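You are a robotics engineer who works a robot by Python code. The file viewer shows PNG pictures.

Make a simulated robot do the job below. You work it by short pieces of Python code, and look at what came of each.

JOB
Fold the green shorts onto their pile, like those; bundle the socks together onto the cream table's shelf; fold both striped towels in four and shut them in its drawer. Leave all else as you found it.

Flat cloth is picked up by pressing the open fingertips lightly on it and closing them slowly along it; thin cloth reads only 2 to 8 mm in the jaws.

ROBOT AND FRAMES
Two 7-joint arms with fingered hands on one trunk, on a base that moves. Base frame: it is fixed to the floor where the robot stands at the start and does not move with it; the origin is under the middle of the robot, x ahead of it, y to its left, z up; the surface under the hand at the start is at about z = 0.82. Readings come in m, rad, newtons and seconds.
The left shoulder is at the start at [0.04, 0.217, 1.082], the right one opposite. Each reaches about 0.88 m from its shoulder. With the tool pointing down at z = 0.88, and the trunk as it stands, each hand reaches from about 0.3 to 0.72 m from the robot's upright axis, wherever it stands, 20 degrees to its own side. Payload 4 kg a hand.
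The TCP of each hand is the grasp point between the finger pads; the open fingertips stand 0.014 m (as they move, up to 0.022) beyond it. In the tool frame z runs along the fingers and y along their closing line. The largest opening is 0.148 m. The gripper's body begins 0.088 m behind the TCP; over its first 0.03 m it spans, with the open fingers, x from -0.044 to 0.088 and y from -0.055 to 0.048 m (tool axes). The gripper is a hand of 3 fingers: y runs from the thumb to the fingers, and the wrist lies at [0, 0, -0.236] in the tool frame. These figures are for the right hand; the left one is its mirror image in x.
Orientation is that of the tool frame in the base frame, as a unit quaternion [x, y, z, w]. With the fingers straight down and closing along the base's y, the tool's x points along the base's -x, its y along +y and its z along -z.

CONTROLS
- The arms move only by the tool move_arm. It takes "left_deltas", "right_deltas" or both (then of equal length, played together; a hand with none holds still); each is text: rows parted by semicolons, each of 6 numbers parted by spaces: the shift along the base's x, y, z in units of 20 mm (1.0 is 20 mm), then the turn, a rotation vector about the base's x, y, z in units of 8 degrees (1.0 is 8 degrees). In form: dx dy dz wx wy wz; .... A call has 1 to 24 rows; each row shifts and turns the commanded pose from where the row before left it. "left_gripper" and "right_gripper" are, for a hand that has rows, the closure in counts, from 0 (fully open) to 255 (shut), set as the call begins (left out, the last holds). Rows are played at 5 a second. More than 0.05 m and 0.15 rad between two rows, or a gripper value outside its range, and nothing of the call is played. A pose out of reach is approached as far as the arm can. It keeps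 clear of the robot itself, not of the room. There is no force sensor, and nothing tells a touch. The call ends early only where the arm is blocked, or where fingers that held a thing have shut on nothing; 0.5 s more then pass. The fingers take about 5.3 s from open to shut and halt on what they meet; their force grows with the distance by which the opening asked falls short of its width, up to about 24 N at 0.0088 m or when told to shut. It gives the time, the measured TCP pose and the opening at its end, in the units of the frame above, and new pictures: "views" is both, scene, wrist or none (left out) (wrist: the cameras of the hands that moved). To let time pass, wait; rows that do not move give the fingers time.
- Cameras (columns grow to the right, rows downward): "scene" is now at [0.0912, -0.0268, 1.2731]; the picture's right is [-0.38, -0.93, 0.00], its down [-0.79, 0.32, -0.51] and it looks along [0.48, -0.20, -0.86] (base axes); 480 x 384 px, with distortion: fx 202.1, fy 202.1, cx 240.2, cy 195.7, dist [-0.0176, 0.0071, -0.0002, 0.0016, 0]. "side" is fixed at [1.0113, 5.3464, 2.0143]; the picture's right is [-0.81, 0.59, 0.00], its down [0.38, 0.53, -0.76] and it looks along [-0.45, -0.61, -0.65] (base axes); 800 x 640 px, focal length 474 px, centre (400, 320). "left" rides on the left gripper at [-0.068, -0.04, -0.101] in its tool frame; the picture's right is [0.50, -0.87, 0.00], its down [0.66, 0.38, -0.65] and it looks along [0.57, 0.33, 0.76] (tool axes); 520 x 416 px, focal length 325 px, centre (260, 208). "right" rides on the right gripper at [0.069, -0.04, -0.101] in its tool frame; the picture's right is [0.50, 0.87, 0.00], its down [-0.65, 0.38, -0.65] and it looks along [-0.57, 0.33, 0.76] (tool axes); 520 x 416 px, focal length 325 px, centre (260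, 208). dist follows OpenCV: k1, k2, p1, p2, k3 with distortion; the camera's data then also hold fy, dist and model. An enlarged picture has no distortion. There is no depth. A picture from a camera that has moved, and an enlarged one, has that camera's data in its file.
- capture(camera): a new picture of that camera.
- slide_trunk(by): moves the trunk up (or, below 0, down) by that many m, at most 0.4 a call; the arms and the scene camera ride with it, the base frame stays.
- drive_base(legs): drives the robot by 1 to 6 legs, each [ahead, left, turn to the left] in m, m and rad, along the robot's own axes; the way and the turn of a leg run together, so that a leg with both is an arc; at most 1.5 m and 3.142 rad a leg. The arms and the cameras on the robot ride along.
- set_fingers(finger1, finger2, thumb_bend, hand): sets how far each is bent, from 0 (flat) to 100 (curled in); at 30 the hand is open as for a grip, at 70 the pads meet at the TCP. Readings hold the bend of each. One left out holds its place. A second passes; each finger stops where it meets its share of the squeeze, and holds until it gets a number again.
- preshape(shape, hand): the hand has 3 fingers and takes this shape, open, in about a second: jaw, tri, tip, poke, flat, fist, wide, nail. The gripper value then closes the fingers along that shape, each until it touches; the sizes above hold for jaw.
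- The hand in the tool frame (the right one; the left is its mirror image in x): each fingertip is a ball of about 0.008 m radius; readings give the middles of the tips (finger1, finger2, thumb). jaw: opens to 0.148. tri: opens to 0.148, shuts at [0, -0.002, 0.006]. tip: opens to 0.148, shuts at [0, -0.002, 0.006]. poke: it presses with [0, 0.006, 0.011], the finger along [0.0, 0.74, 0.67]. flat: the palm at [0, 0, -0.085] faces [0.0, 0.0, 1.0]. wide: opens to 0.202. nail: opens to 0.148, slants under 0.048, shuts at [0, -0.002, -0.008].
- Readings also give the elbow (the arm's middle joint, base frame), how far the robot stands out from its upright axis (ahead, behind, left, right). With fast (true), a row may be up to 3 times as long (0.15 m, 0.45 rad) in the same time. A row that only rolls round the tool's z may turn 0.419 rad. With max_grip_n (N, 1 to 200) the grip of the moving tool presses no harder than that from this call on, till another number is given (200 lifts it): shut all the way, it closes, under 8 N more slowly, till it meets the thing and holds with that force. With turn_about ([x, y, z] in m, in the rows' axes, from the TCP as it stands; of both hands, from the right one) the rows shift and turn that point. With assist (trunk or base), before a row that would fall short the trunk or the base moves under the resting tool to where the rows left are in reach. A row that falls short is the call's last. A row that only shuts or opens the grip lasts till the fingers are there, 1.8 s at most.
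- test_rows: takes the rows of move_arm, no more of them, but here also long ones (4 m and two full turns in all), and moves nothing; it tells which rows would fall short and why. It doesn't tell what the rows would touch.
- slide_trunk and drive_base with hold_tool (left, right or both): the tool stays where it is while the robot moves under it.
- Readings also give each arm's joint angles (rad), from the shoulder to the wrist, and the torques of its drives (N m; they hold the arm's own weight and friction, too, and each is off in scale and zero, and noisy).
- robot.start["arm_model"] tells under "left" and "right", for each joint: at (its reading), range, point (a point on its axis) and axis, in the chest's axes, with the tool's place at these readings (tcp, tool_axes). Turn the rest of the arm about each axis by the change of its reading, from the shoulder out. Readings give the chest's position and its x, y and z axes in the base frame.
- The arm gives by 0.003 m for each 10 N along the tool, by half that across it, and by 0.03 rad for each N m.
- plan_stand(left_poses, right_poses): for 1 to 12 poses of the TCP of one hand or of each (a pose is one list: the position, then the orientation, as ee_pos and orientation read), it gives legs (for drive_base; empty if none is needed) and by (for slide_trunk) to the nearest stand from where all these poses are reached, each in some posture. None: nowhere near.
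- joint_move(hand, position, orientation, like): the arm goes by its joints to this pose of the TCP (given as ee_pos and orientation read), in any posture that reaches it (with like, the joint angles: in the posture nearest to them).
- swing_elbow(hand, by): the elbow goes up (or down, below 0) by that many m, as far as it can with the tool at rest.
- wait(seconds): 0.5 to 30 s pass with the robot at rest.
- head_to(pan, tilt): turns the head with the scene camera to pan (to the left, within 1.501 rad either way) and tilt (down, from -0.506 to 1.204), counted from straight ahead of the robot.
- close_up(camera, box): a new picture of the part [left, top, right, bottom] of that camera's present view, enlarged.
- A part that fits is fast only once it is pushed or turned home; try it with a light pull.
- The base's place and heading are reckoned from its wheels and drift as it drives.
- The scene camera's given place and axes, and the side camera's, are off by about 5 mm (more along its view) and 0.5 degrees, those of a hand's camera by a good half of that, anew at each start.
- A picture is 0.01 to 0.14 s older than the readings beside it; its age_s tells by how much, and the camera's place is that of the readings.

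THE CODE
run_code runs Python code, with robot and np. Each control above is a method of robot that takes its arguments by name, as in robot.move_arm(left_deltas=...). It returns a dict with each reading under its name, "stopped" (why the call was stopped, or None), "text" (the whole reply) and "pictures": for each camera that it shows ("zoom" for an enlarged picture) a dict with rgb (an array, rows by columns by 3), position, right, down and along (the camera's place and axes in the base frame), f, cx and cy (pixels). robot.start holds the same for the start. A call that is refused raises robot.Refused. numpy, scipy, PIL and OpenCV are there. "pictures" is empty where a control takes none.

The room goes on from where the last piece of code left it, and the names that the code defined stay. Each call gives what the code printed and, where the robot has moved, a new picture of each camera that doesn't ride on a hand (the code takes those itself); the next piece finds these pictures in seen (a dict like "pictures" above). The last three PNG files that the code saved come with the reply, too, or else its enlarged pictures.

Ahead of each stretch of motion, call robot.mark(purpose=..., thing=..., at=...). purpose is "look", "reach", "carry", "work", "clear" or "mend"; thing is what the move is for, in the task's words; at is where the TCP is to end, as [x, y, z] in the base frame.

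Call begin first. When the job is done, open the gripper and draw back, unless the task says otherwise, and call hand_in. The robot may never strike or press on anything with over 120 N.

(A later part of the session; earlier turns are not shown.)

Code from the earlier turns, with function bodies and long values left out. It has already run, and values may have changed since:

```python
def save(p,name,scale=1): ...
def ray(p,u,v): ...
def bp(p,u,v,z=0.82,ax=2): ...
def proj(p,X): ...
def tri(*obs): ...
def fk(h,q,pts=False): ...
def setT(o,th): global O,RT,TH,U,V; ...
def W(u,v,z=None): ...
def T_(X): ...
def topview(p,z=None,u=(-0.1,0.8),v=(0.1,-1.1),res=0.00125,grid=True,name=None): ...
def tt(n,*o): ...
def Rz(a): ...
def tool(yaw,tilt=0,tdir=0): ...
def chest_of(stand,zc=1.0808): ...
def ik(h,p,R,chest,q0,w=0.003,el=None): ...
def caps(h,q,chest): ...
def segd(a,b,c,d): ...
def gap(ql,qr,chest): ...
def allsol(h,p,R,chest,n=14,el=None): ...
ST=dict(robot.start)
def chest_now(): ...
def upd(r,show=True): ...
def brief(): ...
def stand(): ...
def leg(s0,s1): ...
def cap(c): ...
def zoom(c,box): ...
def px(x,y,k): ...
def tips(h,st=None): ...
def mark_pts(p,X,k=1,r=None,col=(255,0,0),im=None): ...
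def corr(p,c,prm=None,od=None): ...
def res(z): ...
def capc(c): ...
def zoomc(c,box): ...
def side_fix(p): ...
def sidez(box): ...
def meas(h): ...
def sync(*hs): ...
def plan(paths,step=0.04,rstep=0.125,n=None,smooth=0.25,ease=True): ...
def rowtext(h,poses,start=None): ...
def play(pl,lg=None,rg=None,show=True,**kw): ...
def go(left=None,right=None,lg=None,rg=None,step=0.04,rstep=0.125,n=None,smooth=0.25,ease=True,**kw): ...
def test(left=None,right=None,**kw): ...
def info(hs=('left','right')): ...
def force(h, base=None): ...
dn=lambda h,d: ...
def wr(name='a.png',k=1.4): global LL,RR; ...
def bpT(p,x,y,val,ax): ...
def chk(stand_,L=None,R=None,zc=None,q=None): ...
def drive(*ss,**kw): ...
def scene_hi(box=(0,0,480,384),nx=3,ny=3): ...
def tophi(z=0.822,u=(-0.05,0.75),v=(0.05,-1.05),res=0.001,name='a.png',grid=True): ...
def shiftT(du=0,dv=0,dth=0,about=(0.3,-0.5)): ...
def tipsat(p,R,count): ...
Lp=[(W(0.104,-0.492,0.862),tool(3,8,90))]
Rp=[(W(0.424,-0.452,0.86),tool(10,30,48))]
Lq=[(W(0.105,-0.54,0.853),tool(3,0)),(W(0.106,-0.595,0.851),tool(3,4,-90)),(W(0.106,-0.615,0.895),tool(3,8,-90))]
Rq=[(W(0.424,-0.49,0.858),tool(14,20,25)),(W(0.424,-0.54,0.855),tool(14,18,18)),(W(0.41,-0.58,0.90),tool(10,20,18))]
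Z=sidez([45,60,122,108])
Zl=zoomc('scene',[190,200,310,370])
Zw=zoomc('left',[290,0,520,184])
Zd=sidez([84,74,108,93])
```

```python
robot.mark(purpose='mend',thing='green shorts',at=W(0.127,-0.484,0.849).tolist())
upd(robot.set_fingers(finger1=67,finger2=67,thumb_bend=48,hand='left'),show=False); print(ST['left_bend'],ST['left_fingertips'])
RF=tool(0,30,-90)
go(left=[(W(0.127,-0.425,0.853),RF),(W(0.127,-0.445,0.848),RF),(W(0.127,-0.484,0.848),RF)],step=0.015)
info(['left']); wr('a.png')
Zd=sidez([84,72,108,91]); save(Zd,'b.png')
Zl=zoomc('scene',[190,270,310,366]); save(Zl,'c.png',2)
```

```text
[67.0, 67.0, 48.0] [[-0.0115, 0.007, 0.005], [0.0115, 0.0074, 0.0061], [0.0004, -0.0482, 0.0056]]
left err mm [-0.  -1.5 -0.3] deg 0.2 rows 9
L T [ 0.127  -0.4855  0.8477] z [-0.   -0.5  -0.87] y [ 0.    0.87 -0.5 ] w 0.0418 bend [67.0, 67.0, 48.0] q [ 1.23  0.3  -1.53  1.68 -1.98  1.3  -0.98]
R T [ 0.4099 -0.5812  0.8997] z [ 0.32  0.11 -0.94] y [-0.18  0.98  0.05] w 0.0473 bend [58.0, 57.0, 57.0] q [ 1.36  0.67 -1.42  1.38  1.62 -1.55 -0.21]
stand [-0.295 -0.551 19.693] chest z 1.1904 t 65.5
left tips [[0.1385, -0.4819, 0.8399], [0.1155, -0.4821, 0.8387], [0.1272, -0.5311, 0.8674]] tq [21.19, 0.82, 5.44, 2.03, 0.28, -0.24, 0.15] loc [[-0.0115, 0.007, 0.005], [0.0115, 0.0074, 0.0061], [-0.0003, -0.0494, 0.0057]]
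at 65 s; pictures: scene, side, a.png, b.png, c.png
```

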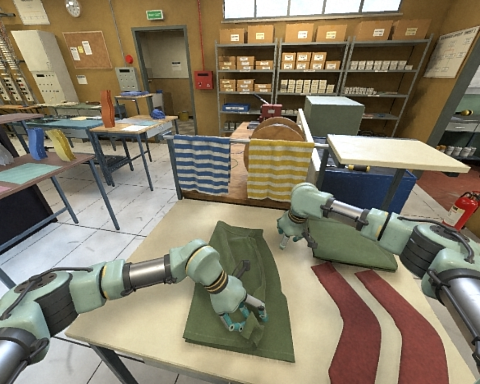

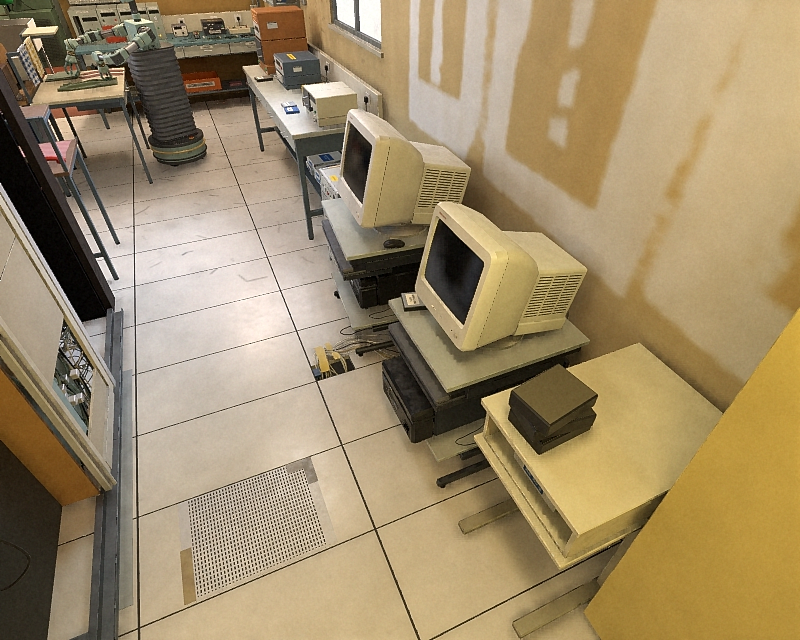

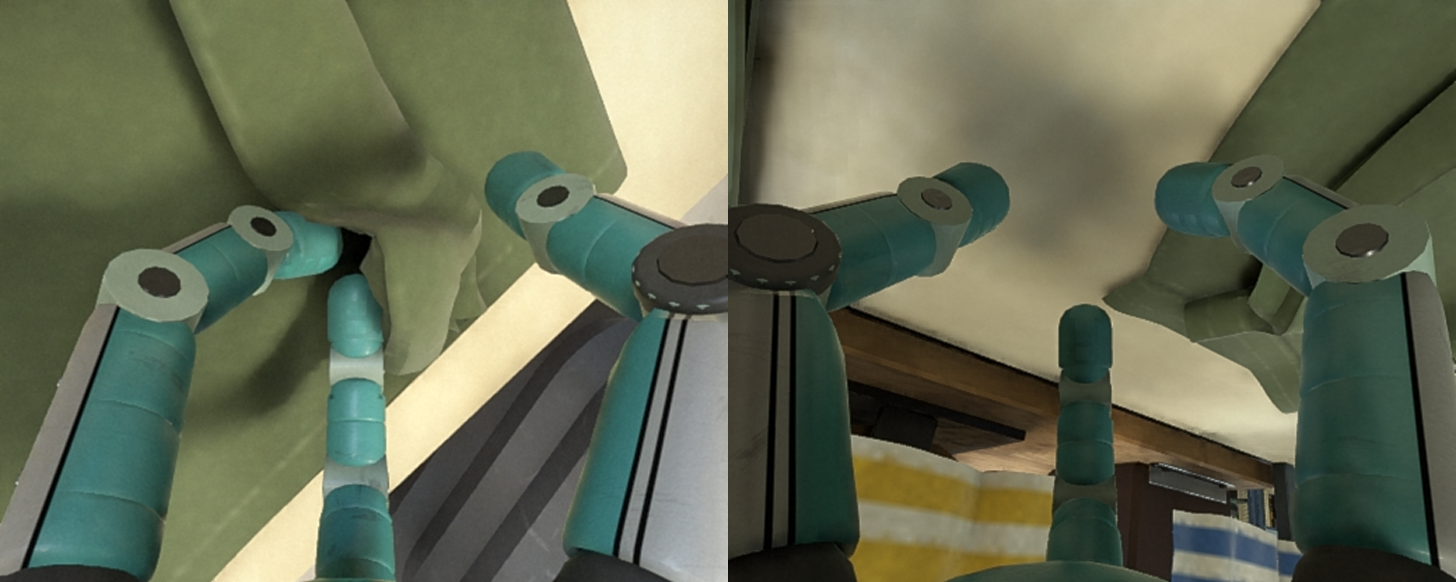

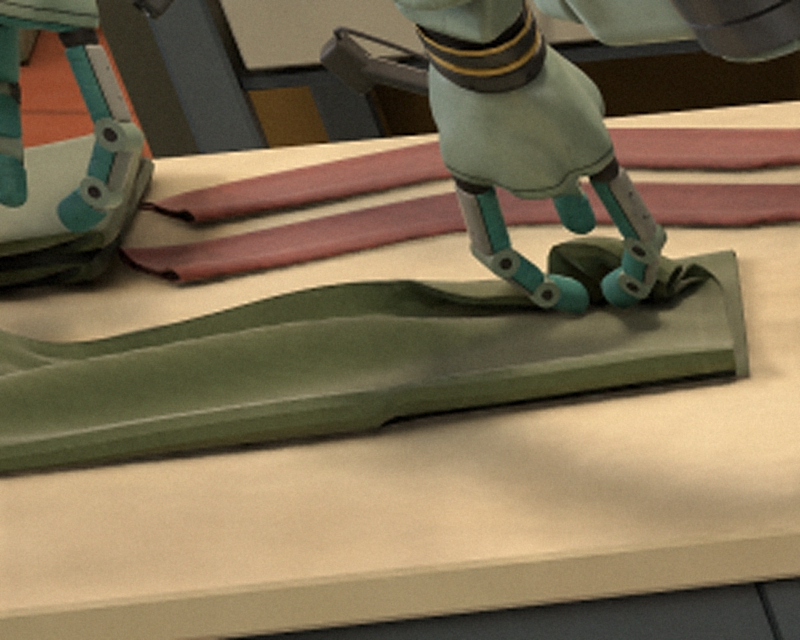

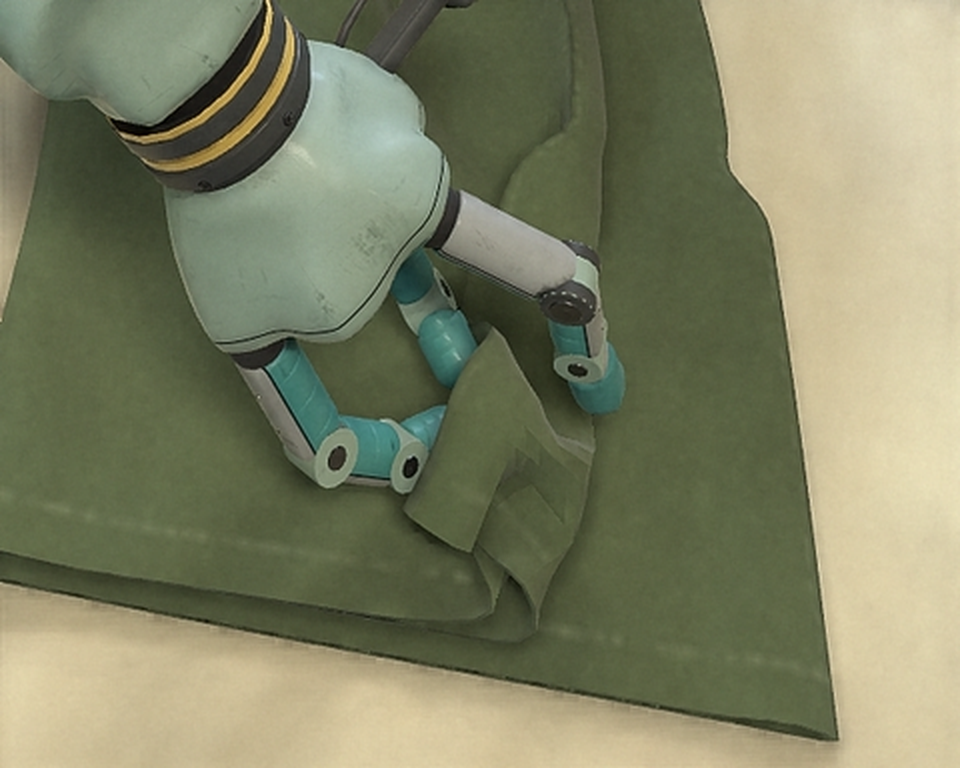

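```python
robot.mark(purpose='mend',thing='green shorts',at=W(0.125,-0.496,0.855).tolist())
go(left=[(W(0.125,-0.493,0.849),RF),(W(0.125,-0.496,0.855),RF)],n=3,ease=False,show=False)
upd(robot.set_fingers(finger1=70,finger2=70,thumb_bend=72,hand='left'),show=False)
go(left=[(None,None)],lg=255,n=4,ease=False)
info(['left']); wr('a.png')
Zl=zoomc('scene',[190,270,310,366]); save(Zl,'c.png',2)
```

```text
left err mm [ 0.  -1.1 -0.7] deg 0.2 rows 3
left err mm [ 0.1 -1.1 -0.5] deg 0.2 rows 4
L T [ 0.1251 -0.4971  0.8545] z [-0.   -0.5  -0.87] y [ 0.    0.87 -0.5 ] w 0.0 bend [70.0, 70.0, 70.0] q [ 1.24  0.28 -1.53  1.7  -1.99  1.31 -0.94]
R T [ 0.4099 -0.5812  0.8997] z [ 0.32  0.11 -0.94] y [-0.18  0.98  0.05] w 0.0473 bend [58.0, 57.0, 57.0] q [ 1.36  0.67 -1.42  1.38  1.62 -1.55 -0.21]
stand [-0.295 -0.551 19.693] chest z 1.1904 t 69.6
left tips [[0.1306, -0.4984, 0.8462], [0.1189, -0.4976, 0.8462], [0.1256, -0.5106, 0.854]] tq [21.99, 0.62, 6.12, 1.56, 0.2, -0.25, 0.07] loc [[-0.0055, 0.003, 0.0078], [0.0062, 0.0037, 0.0075], [-0.0005, -0.0115, 0.0072]]
at 70 s; pictures: scene, side, a.png, c.png
```

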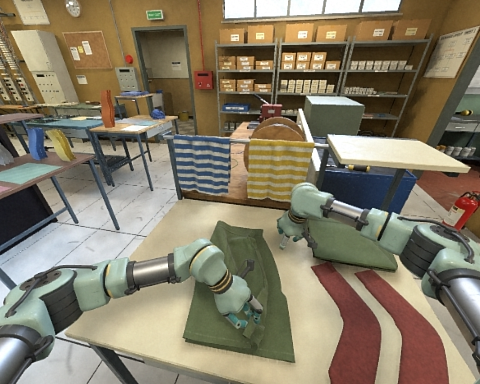

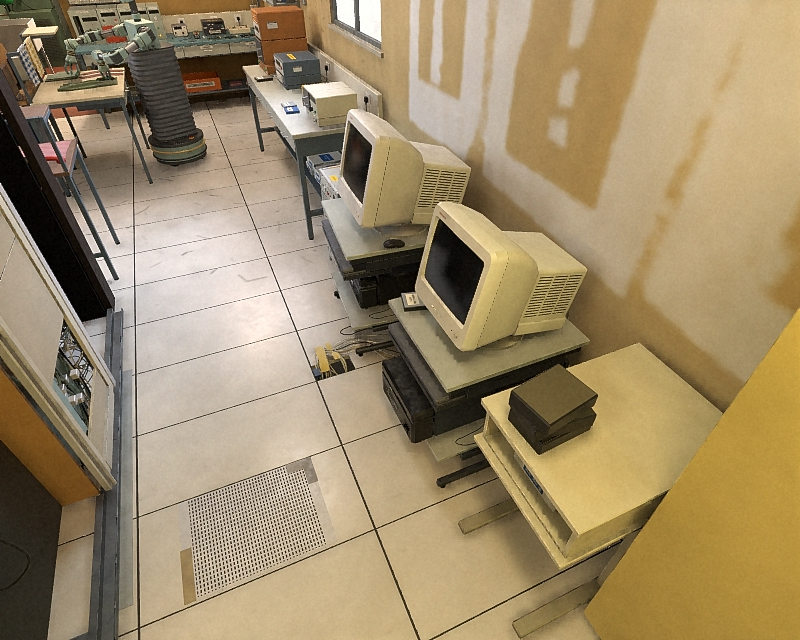

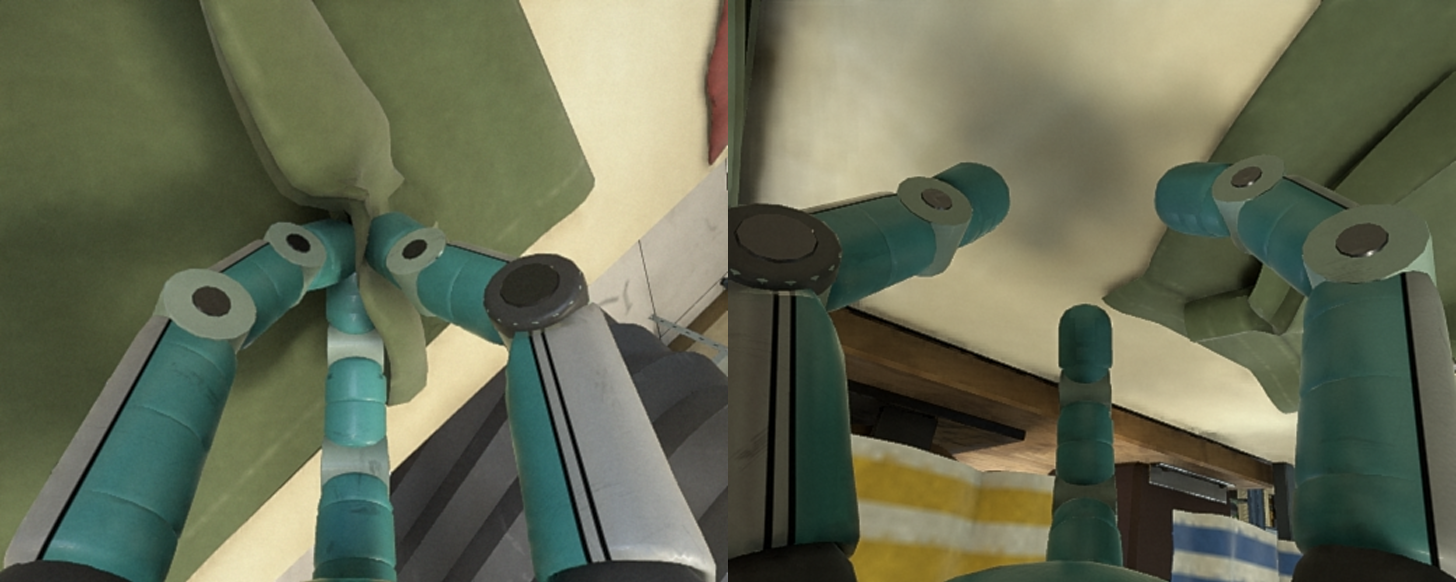

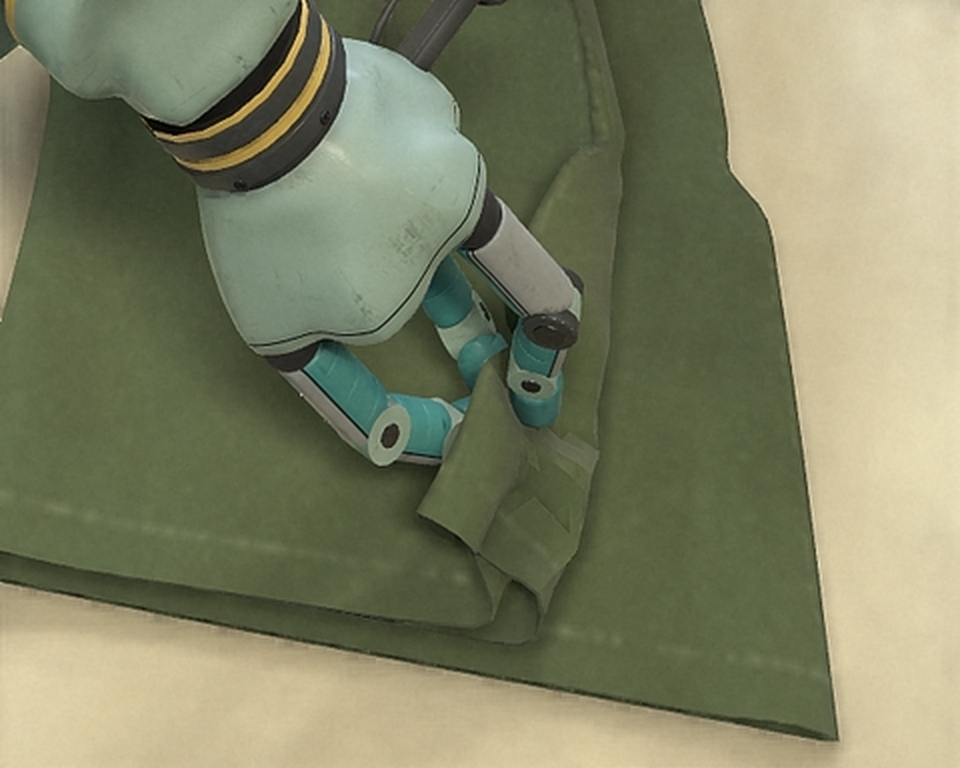

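```python
robot.mark(purpose='mend',thing='green shorts',at=W(0.113,-0.594,0.853).tolist())
go(left=[(W(0.12,-0.52,0.893),tool(0,18,-90)),(W(0.116,-0.565,0.885),tool(3,5,-90)),(W(0.113,-0.594,0.853),tool(5,4,90))],step=0.015)
wr('a.png')
Zl=zoomc('scene',[190,270,330,382]); save(Zl,'c.png',2)
Z=sidez([45,60,122,108]); save(Z,'b.png',1.4)
```

```text
left err mm [ 0.1 -0.8  0.3] deg 0.2 rows 10
L T [ 0.1131 -0.5948  0.8533] z [-0.    0.07 -1.  ] y [-0.09  0.99  0.07] w 0.0 bend [70.0, 70.0, 70.0] q [ 1.49 -0.31 -1.82  1.41 -2.14  1.69 -0.6 ]
R T [ 0.4099 -0.581   0.8997] z [ 0.32  0.11 -0.94] y [-0.18  0.98  0.05] w 0.0473 bend [58.0, 57.0, 57.0] q [ 1.37  0.67 -1.42  1.38  1.62 -1.55 -0.21]
stand [-0.295 -0.551 19.693] chest z 1.1904 t 72.3
at 74 s; pictures: scene, side, a.png, c.png, b.png
```

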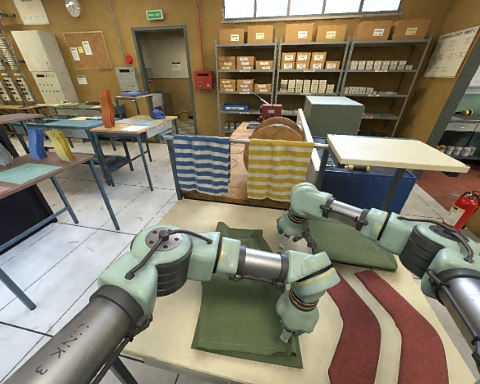

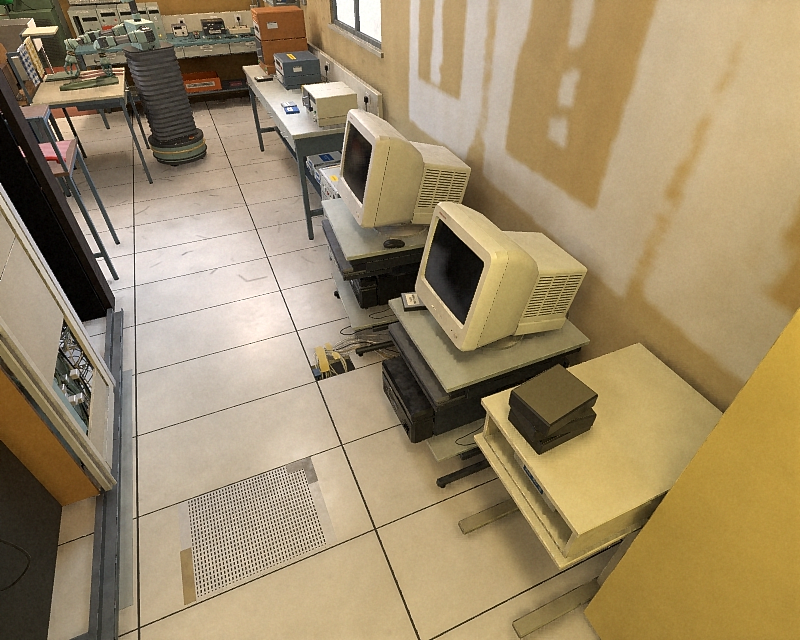

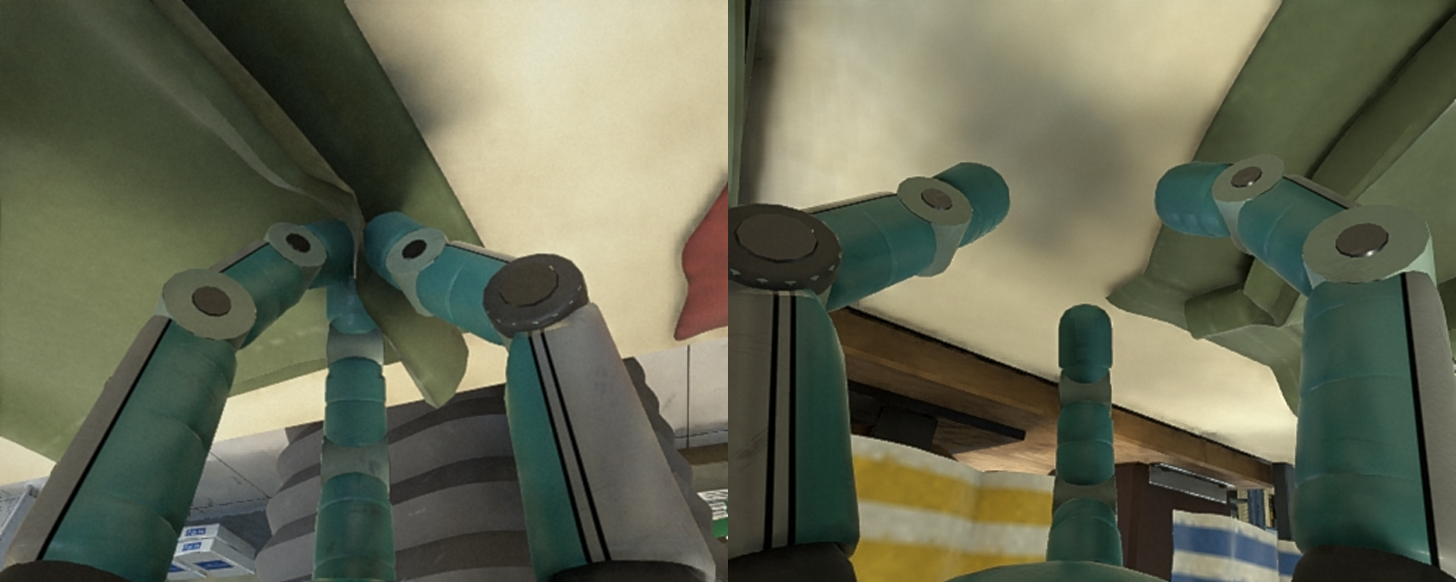

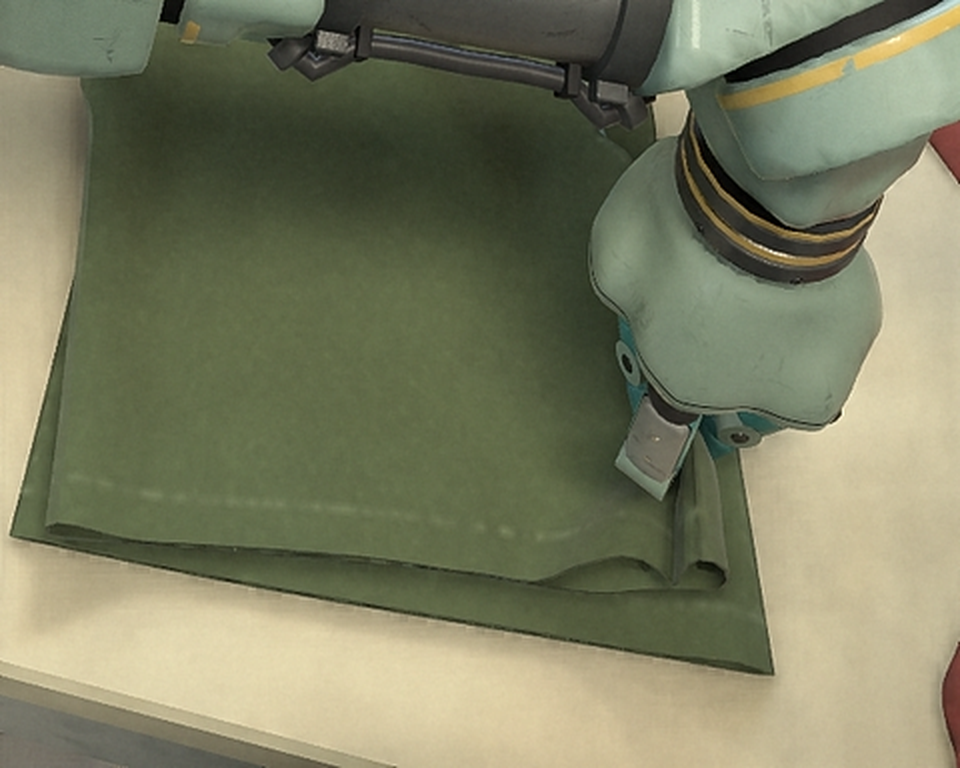

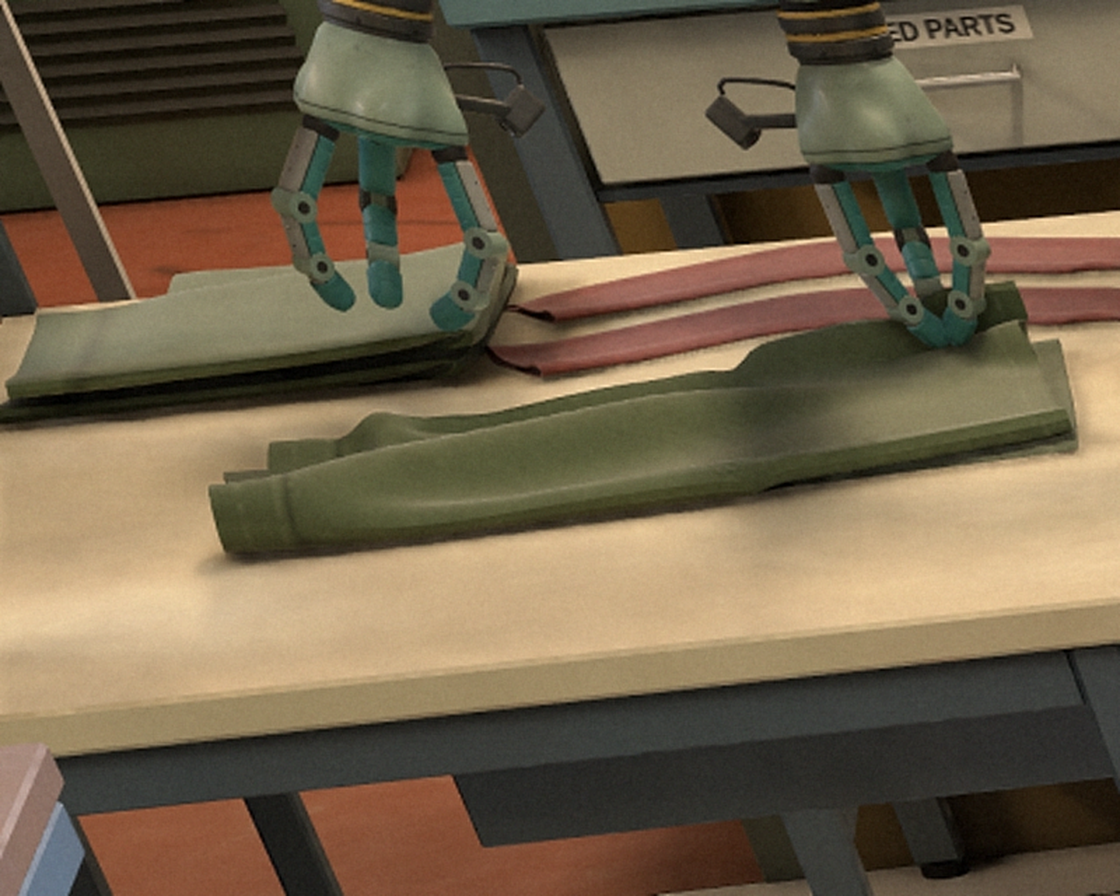

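```python
robot.mark(purpose='clear',thing='green shorts',at=W(0.17,-0.30,0.93).tolist())
go(left=[(W(0.112,-0.598,0.85),tool(5,0))],lg=185,n=6,ease=False,show=False)
go(left=[(W(0.11,-0.63,0.85),tool(5,8,-90)),(W(0.11,-0.64,0.90),tool(5,10,-90)),(W(0.14,-0.48,0.94),tool(0,6,-90)),(W(0.17,-0.26,0.93),tool(0))],step=0.04,smooth=0.4)
tophi(z=0.828,u=(-0.02,0.62),v=(-0.1,-0.75),res=0.0008); wr('c.png')
Z=sidez([45,60,122,108]); save(Z,'b.png',1.4)
```

```text
left err mm [ 0.5 -0.9 -0.4] deg 0.5 rows 6
left err mm [ 0.2 -0.5 -0.4] deg 0.4 rows 13
L T [ 0.1702 -0.2605  0.9296] z [-0.01 -0.   -1.  ] y [ 0.  1. -0.] w 0.0422 bend [59.0, 59.0, 58.0] q [ 1.67  0.44 -1.8   1.55 -1.98  1.66 -1.33]
R T [ 0.4098 -0.581   0.8998] z [ 0.32  0.11 -0.94] y [-0.18  0.98  0.05] w 0.0473 bend [58.0, 57.0, 57.0] q [ 1.37  0.68 -1.42  1.39  1.63 -1.55 -0.21]
stand [-0.295 -0.551 19.693] chest z 1.189 t 78.3
at 78 s; pictures: scene, side, a.png, c.png, b.png
```

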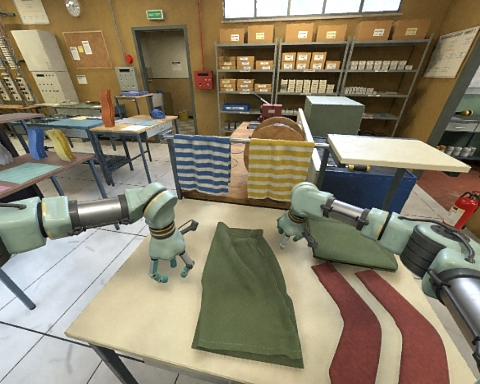

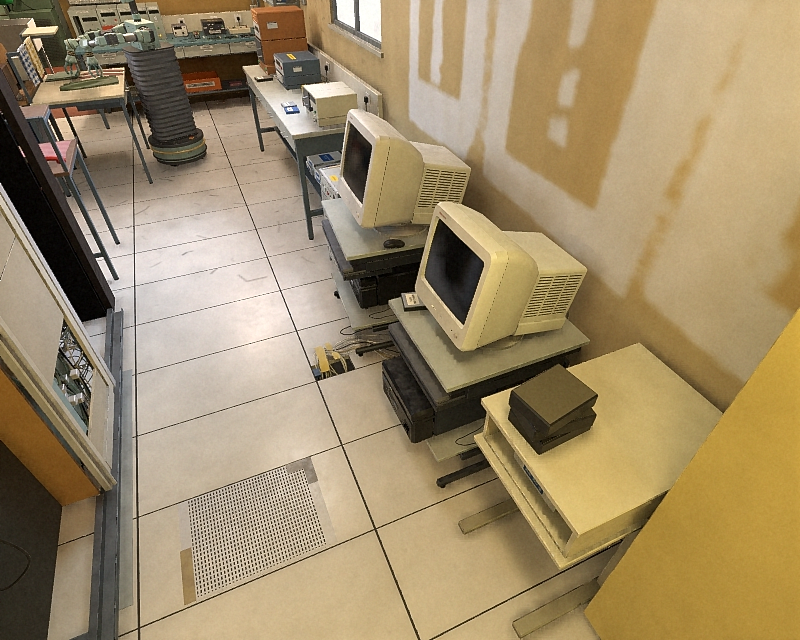

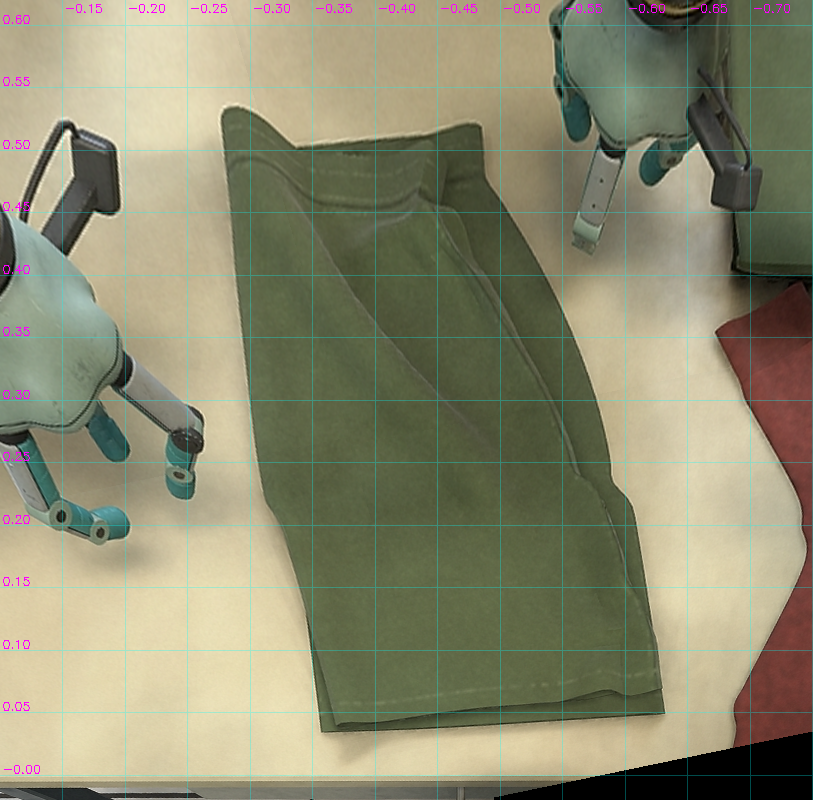

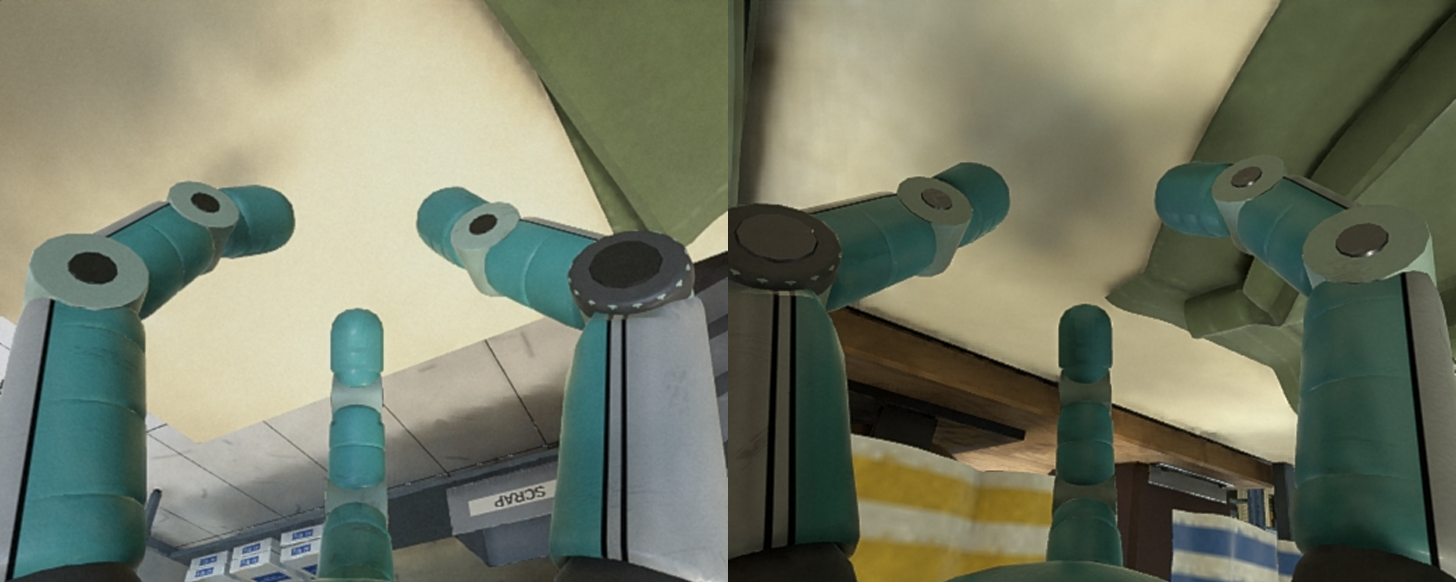

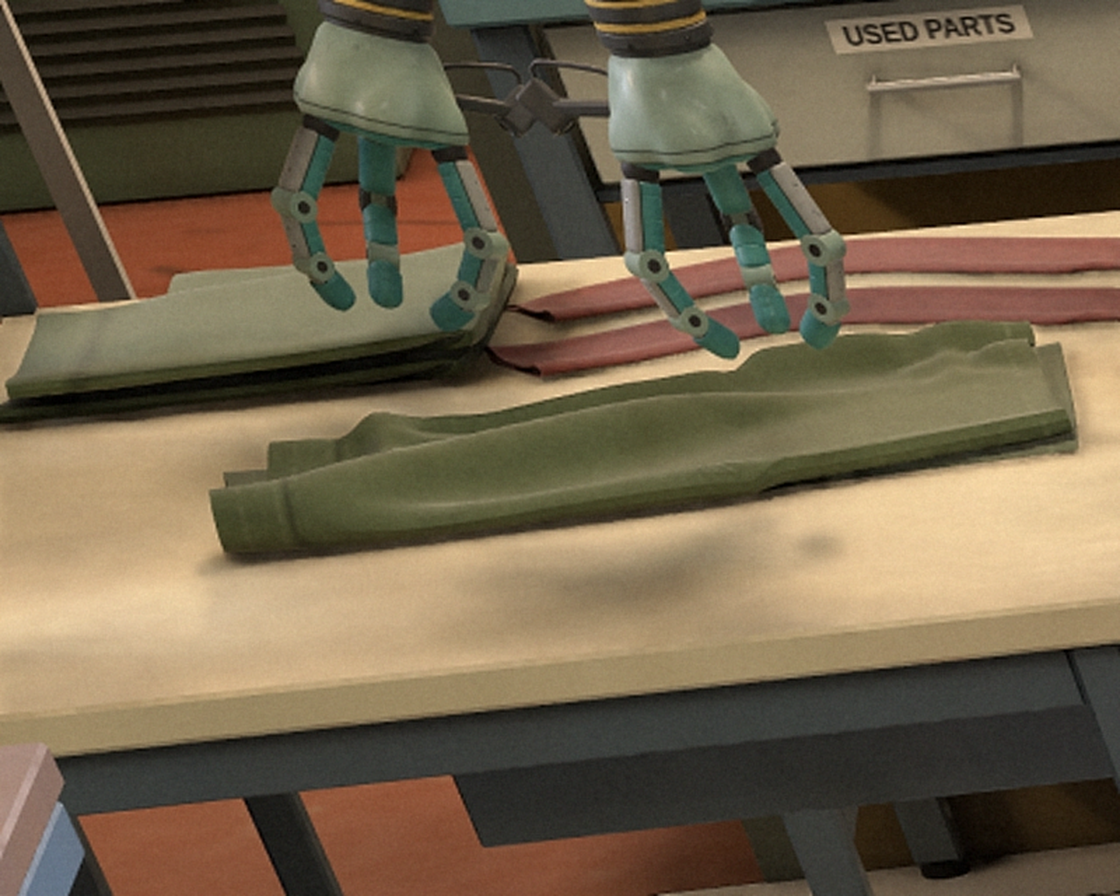

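```python
Zl=zoomc('scene',[205,210,290,278]); save(Zl,'a.png',2.2)
Zw=zoomc('right',[260,100,520,308]); save(Zw,'b.png',1.8)
Zd=sidez([56,78,84,100]); save(Zd,'c.png')
```

```text
at 78 s; pictures: a.png, b.png, c.png
```

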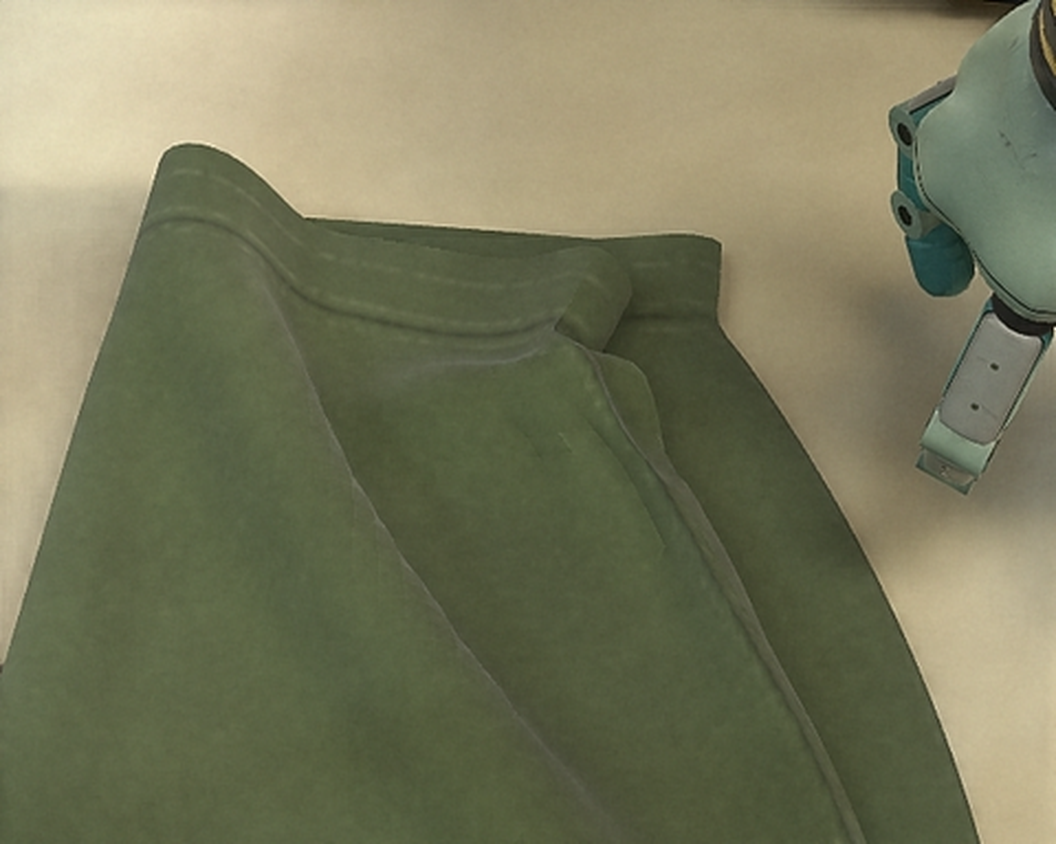

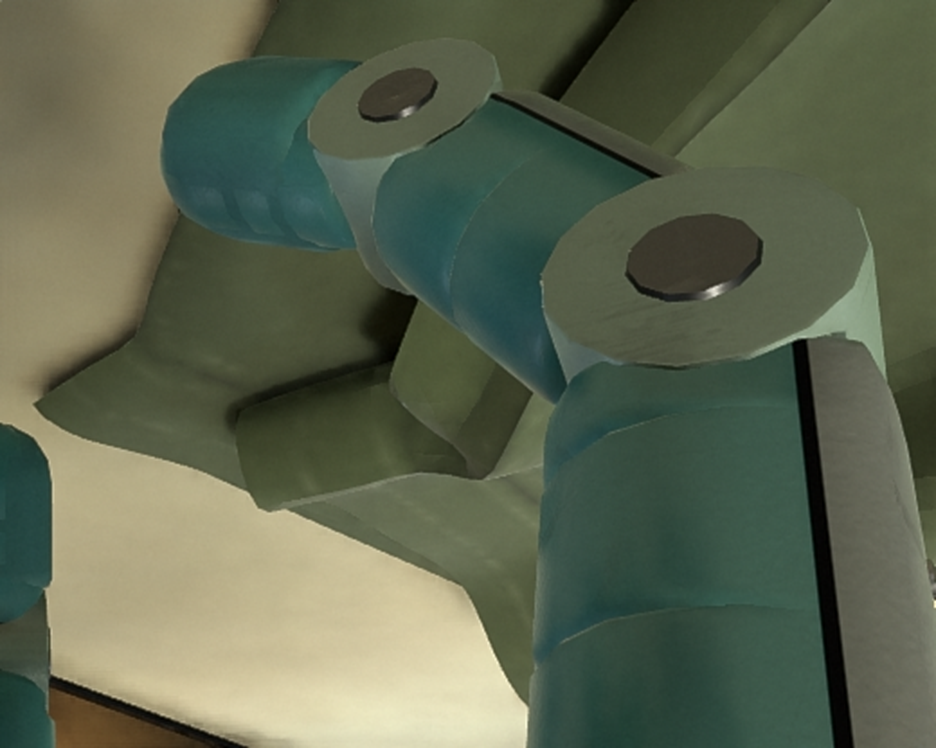

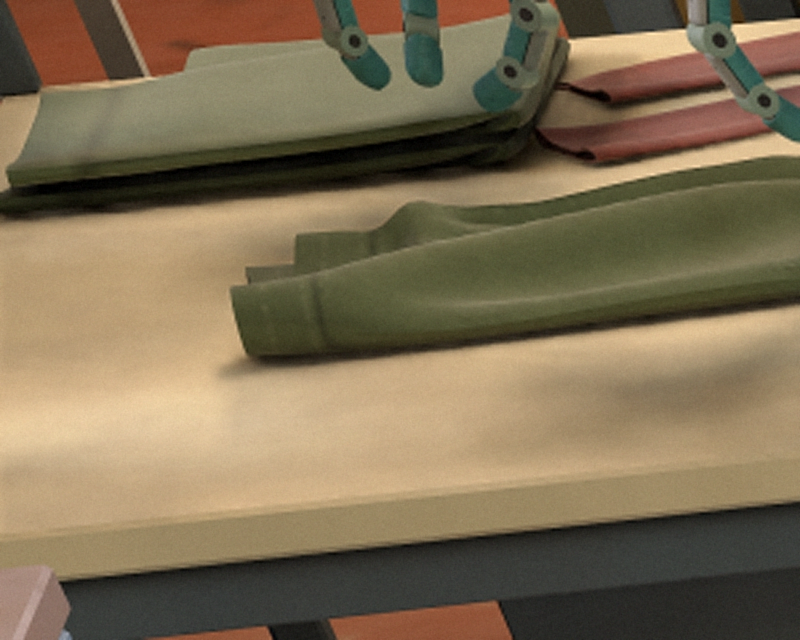

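```python
tt('kink',(Zl,*px(556,326,2.2)),(Zw,*px(470,477,1.8)))
tt('corner top',(Zl,*px(597,247,2.2)),(Zw,*px(268,510,1.8)),(Zd,296,235))
tt('bump',(Zl,*px(585,347,2.2)),(Zd,415,203))
tt('lower corner',(Zl,*px(720,242,2.2)),(Zw,*px(35,404,1.8)))
tt('fold top',(Zl,*px(190,144,2.2)),(Zd,231,287))
tt('seam right',(Zl,*px(645,378,2.2)),(Zw,*px(392,372,1.8)))
```

```text
kink [ 0.4347 -0.4391  0.8541] [0.0016, 0.0016]
corner top [ 0.4842 -0.4441  0.848 ] [0.0013, 0.0016, 0.0009]
bump [ 0.4235 -0.4501  0.8577] [0.0014, 0.0014]
lower corner [ 0.5244 -0.4843  0.8229] [0.0006, 0.0006]
fold top [ 0.4997 -0.2968  0.8571] [0.0001, 0.0001]
seam right [ 0.4303 -0.4693  0.8434] [0.0001, 0.0001]
at 78 s; pictures: none, as the robot has not moved
```

```python
RP=tool(25,17,25); Pp=W(0.425,-0.453,0.853); print(tipsat(Pp,RP,160))
robot.mark(purpose='mend',thing='green shorts',at=Pp.tolist())
go(right=[(W(0.418,-0.47,0.905),RP),(W(0.424,-0.454,0.885),RP),(Pp,RP)],rg=160,step=0.025,max_grip_n=16,show=False)
wr('a.png')
go(right=[(Pp-np.array([0,0,0.002]),RP)],rg=255,n=11,ease=False)
info(['right']); wr('b.png')
```

```text
[[ 0.3921 -0.4486  0.8382]
 [ 0.4459 -0.4234  0.8563]
 [ 0.4418 -0.4848  0.8473]]
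right err mm [ 0.2 -0.2 -0.1] deg 0.4 rows 8
right err mm [-0.1 -1.4  0.6] deg 0.5 rows 11
L T [ 0.1698 -0.2602  0.9295] z [-0.01 -0.   -1.  ] y [ 0.  1. -0.] w 0.0422 bend [59.0, 59.0, 58.0] q [ 1.67  0.44 -1.8   1.55 -1.98  1.66 -1.32]
R T [ 0.4249 -0.4544  0.8516] z [ 0.26  0.13 -0.96] y [-0.42  0.91  0.01] w 0.0 bend [69.0, 68.0, 70.0] q [ 1.32  0.27 -1.39  0.86  1.6  -1.46 -0.63]
stand [-0.295 -0.551 19.693] chest z 1.189 t 85.5
right tips [[0.4174, -0.4514, 0.8418], [0.4316, -0.4434, 0.8473], [0.4305, -0.4615, 0.8444]] tq [22.13, -0.19, 4.89, 0.04, -0.41, -0.09, 0.02] loc [[0.0082, 0.0058, 0.0078], [-0.0089, 0.0072, 0.0073], [0.0001, -0.0088, 0.0074]]
at 86 s; pictures: scene, side, a.png, b.png
```

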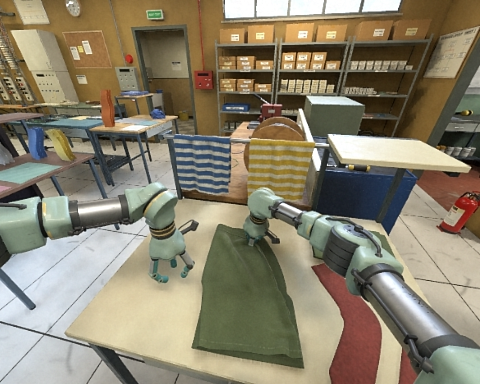

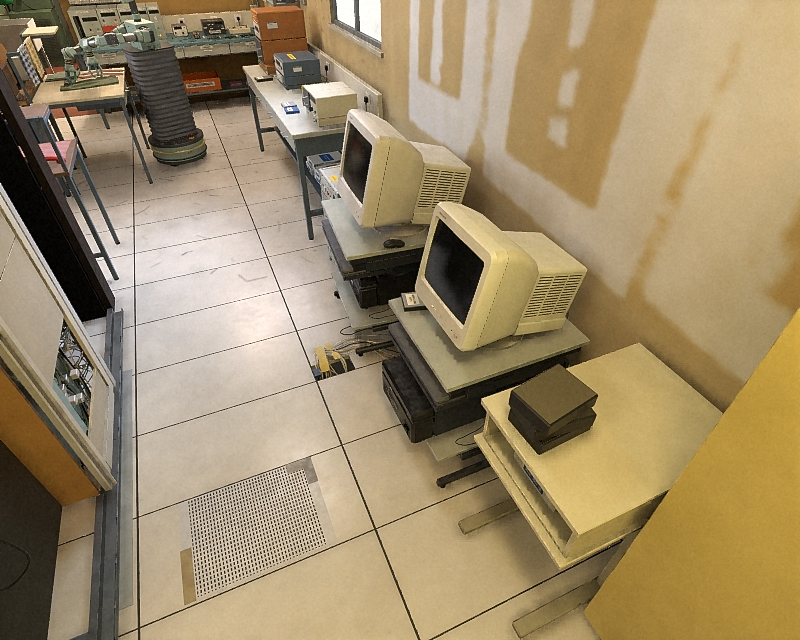

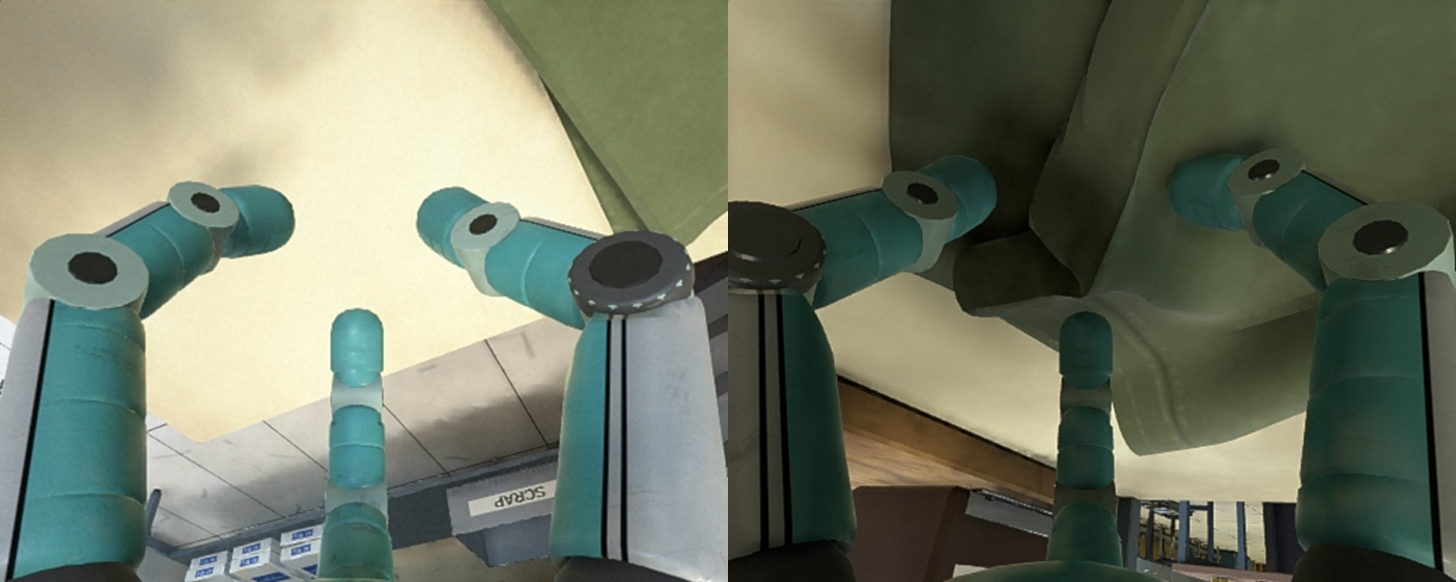

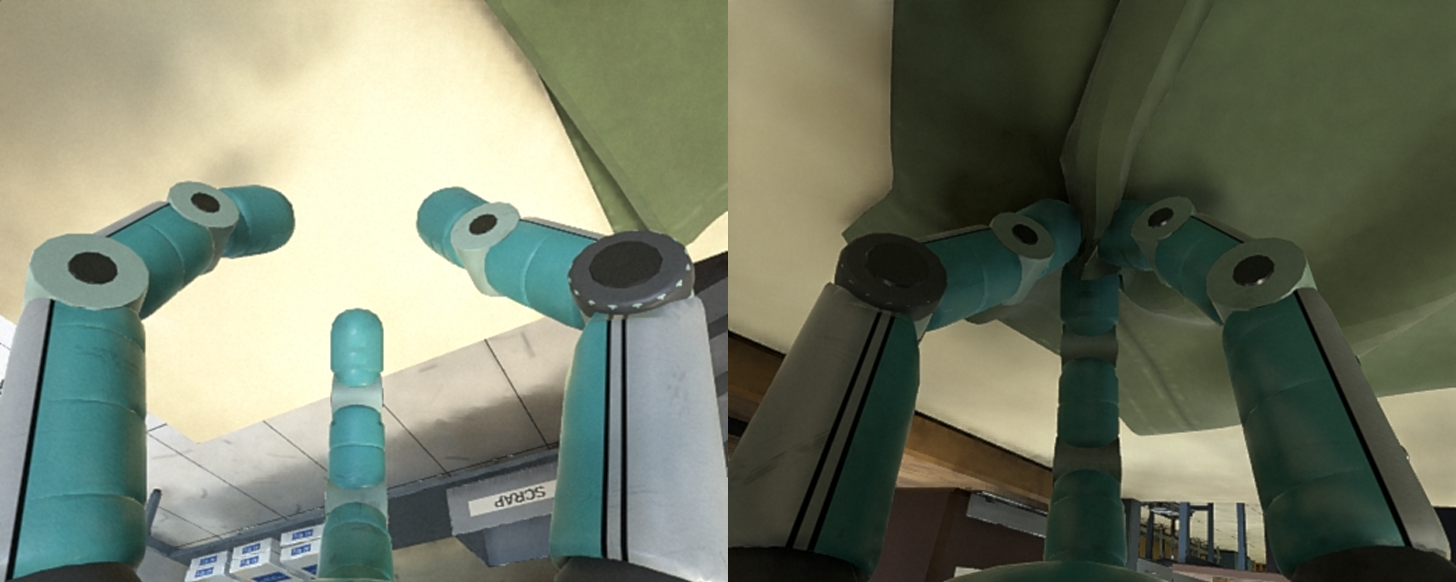

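```python
robot.mark(purpose='mend',thing='green shorts',at=W(0.44,-0.498,0.853).tolist())
go(right=[(W(0.43,-0.468,0.872),tool(22,19,35)),(W(0.44,-0.497,0.855),tool(22,24,50))],step=0.012)
wr('b.png'); tophi(z=0.828,u=(-0.02,0.62),v=(-0.1,-0.75),res=0.0008)
Z=sidez([45,60,122,108]); save(Z,'c.png',1.4)
```

```text
right err mm [ 0.1 -1.3 -0.3] deg 0.3 rows 6
L T [ 0.17   -0.2606  0.9295] z [-0.01 -0.   -1.  ] y [ 0.  1. -0.] w 0.0422 bend [59.0, 59.0, 58.0] q [ 1.67  0.44 -1.8   1.55 -1.98  1.66 -1.32]
R T [ 0.4401 -0.4983  0.8547] z [ 0.26  0.31 -0.91] y [-0.4   0.9   0.19] w 0.0 bend [69.0, 68.0, 70.0] q [ 1.26  0.47 -1.31  0.99  1.65 -1.29 -0.75]
stand [-0.295 -0.551 19.693] chest z 1.1901 t 87.9
at 88 s; pictures: scene, side, b.png, a.png, c.png
```

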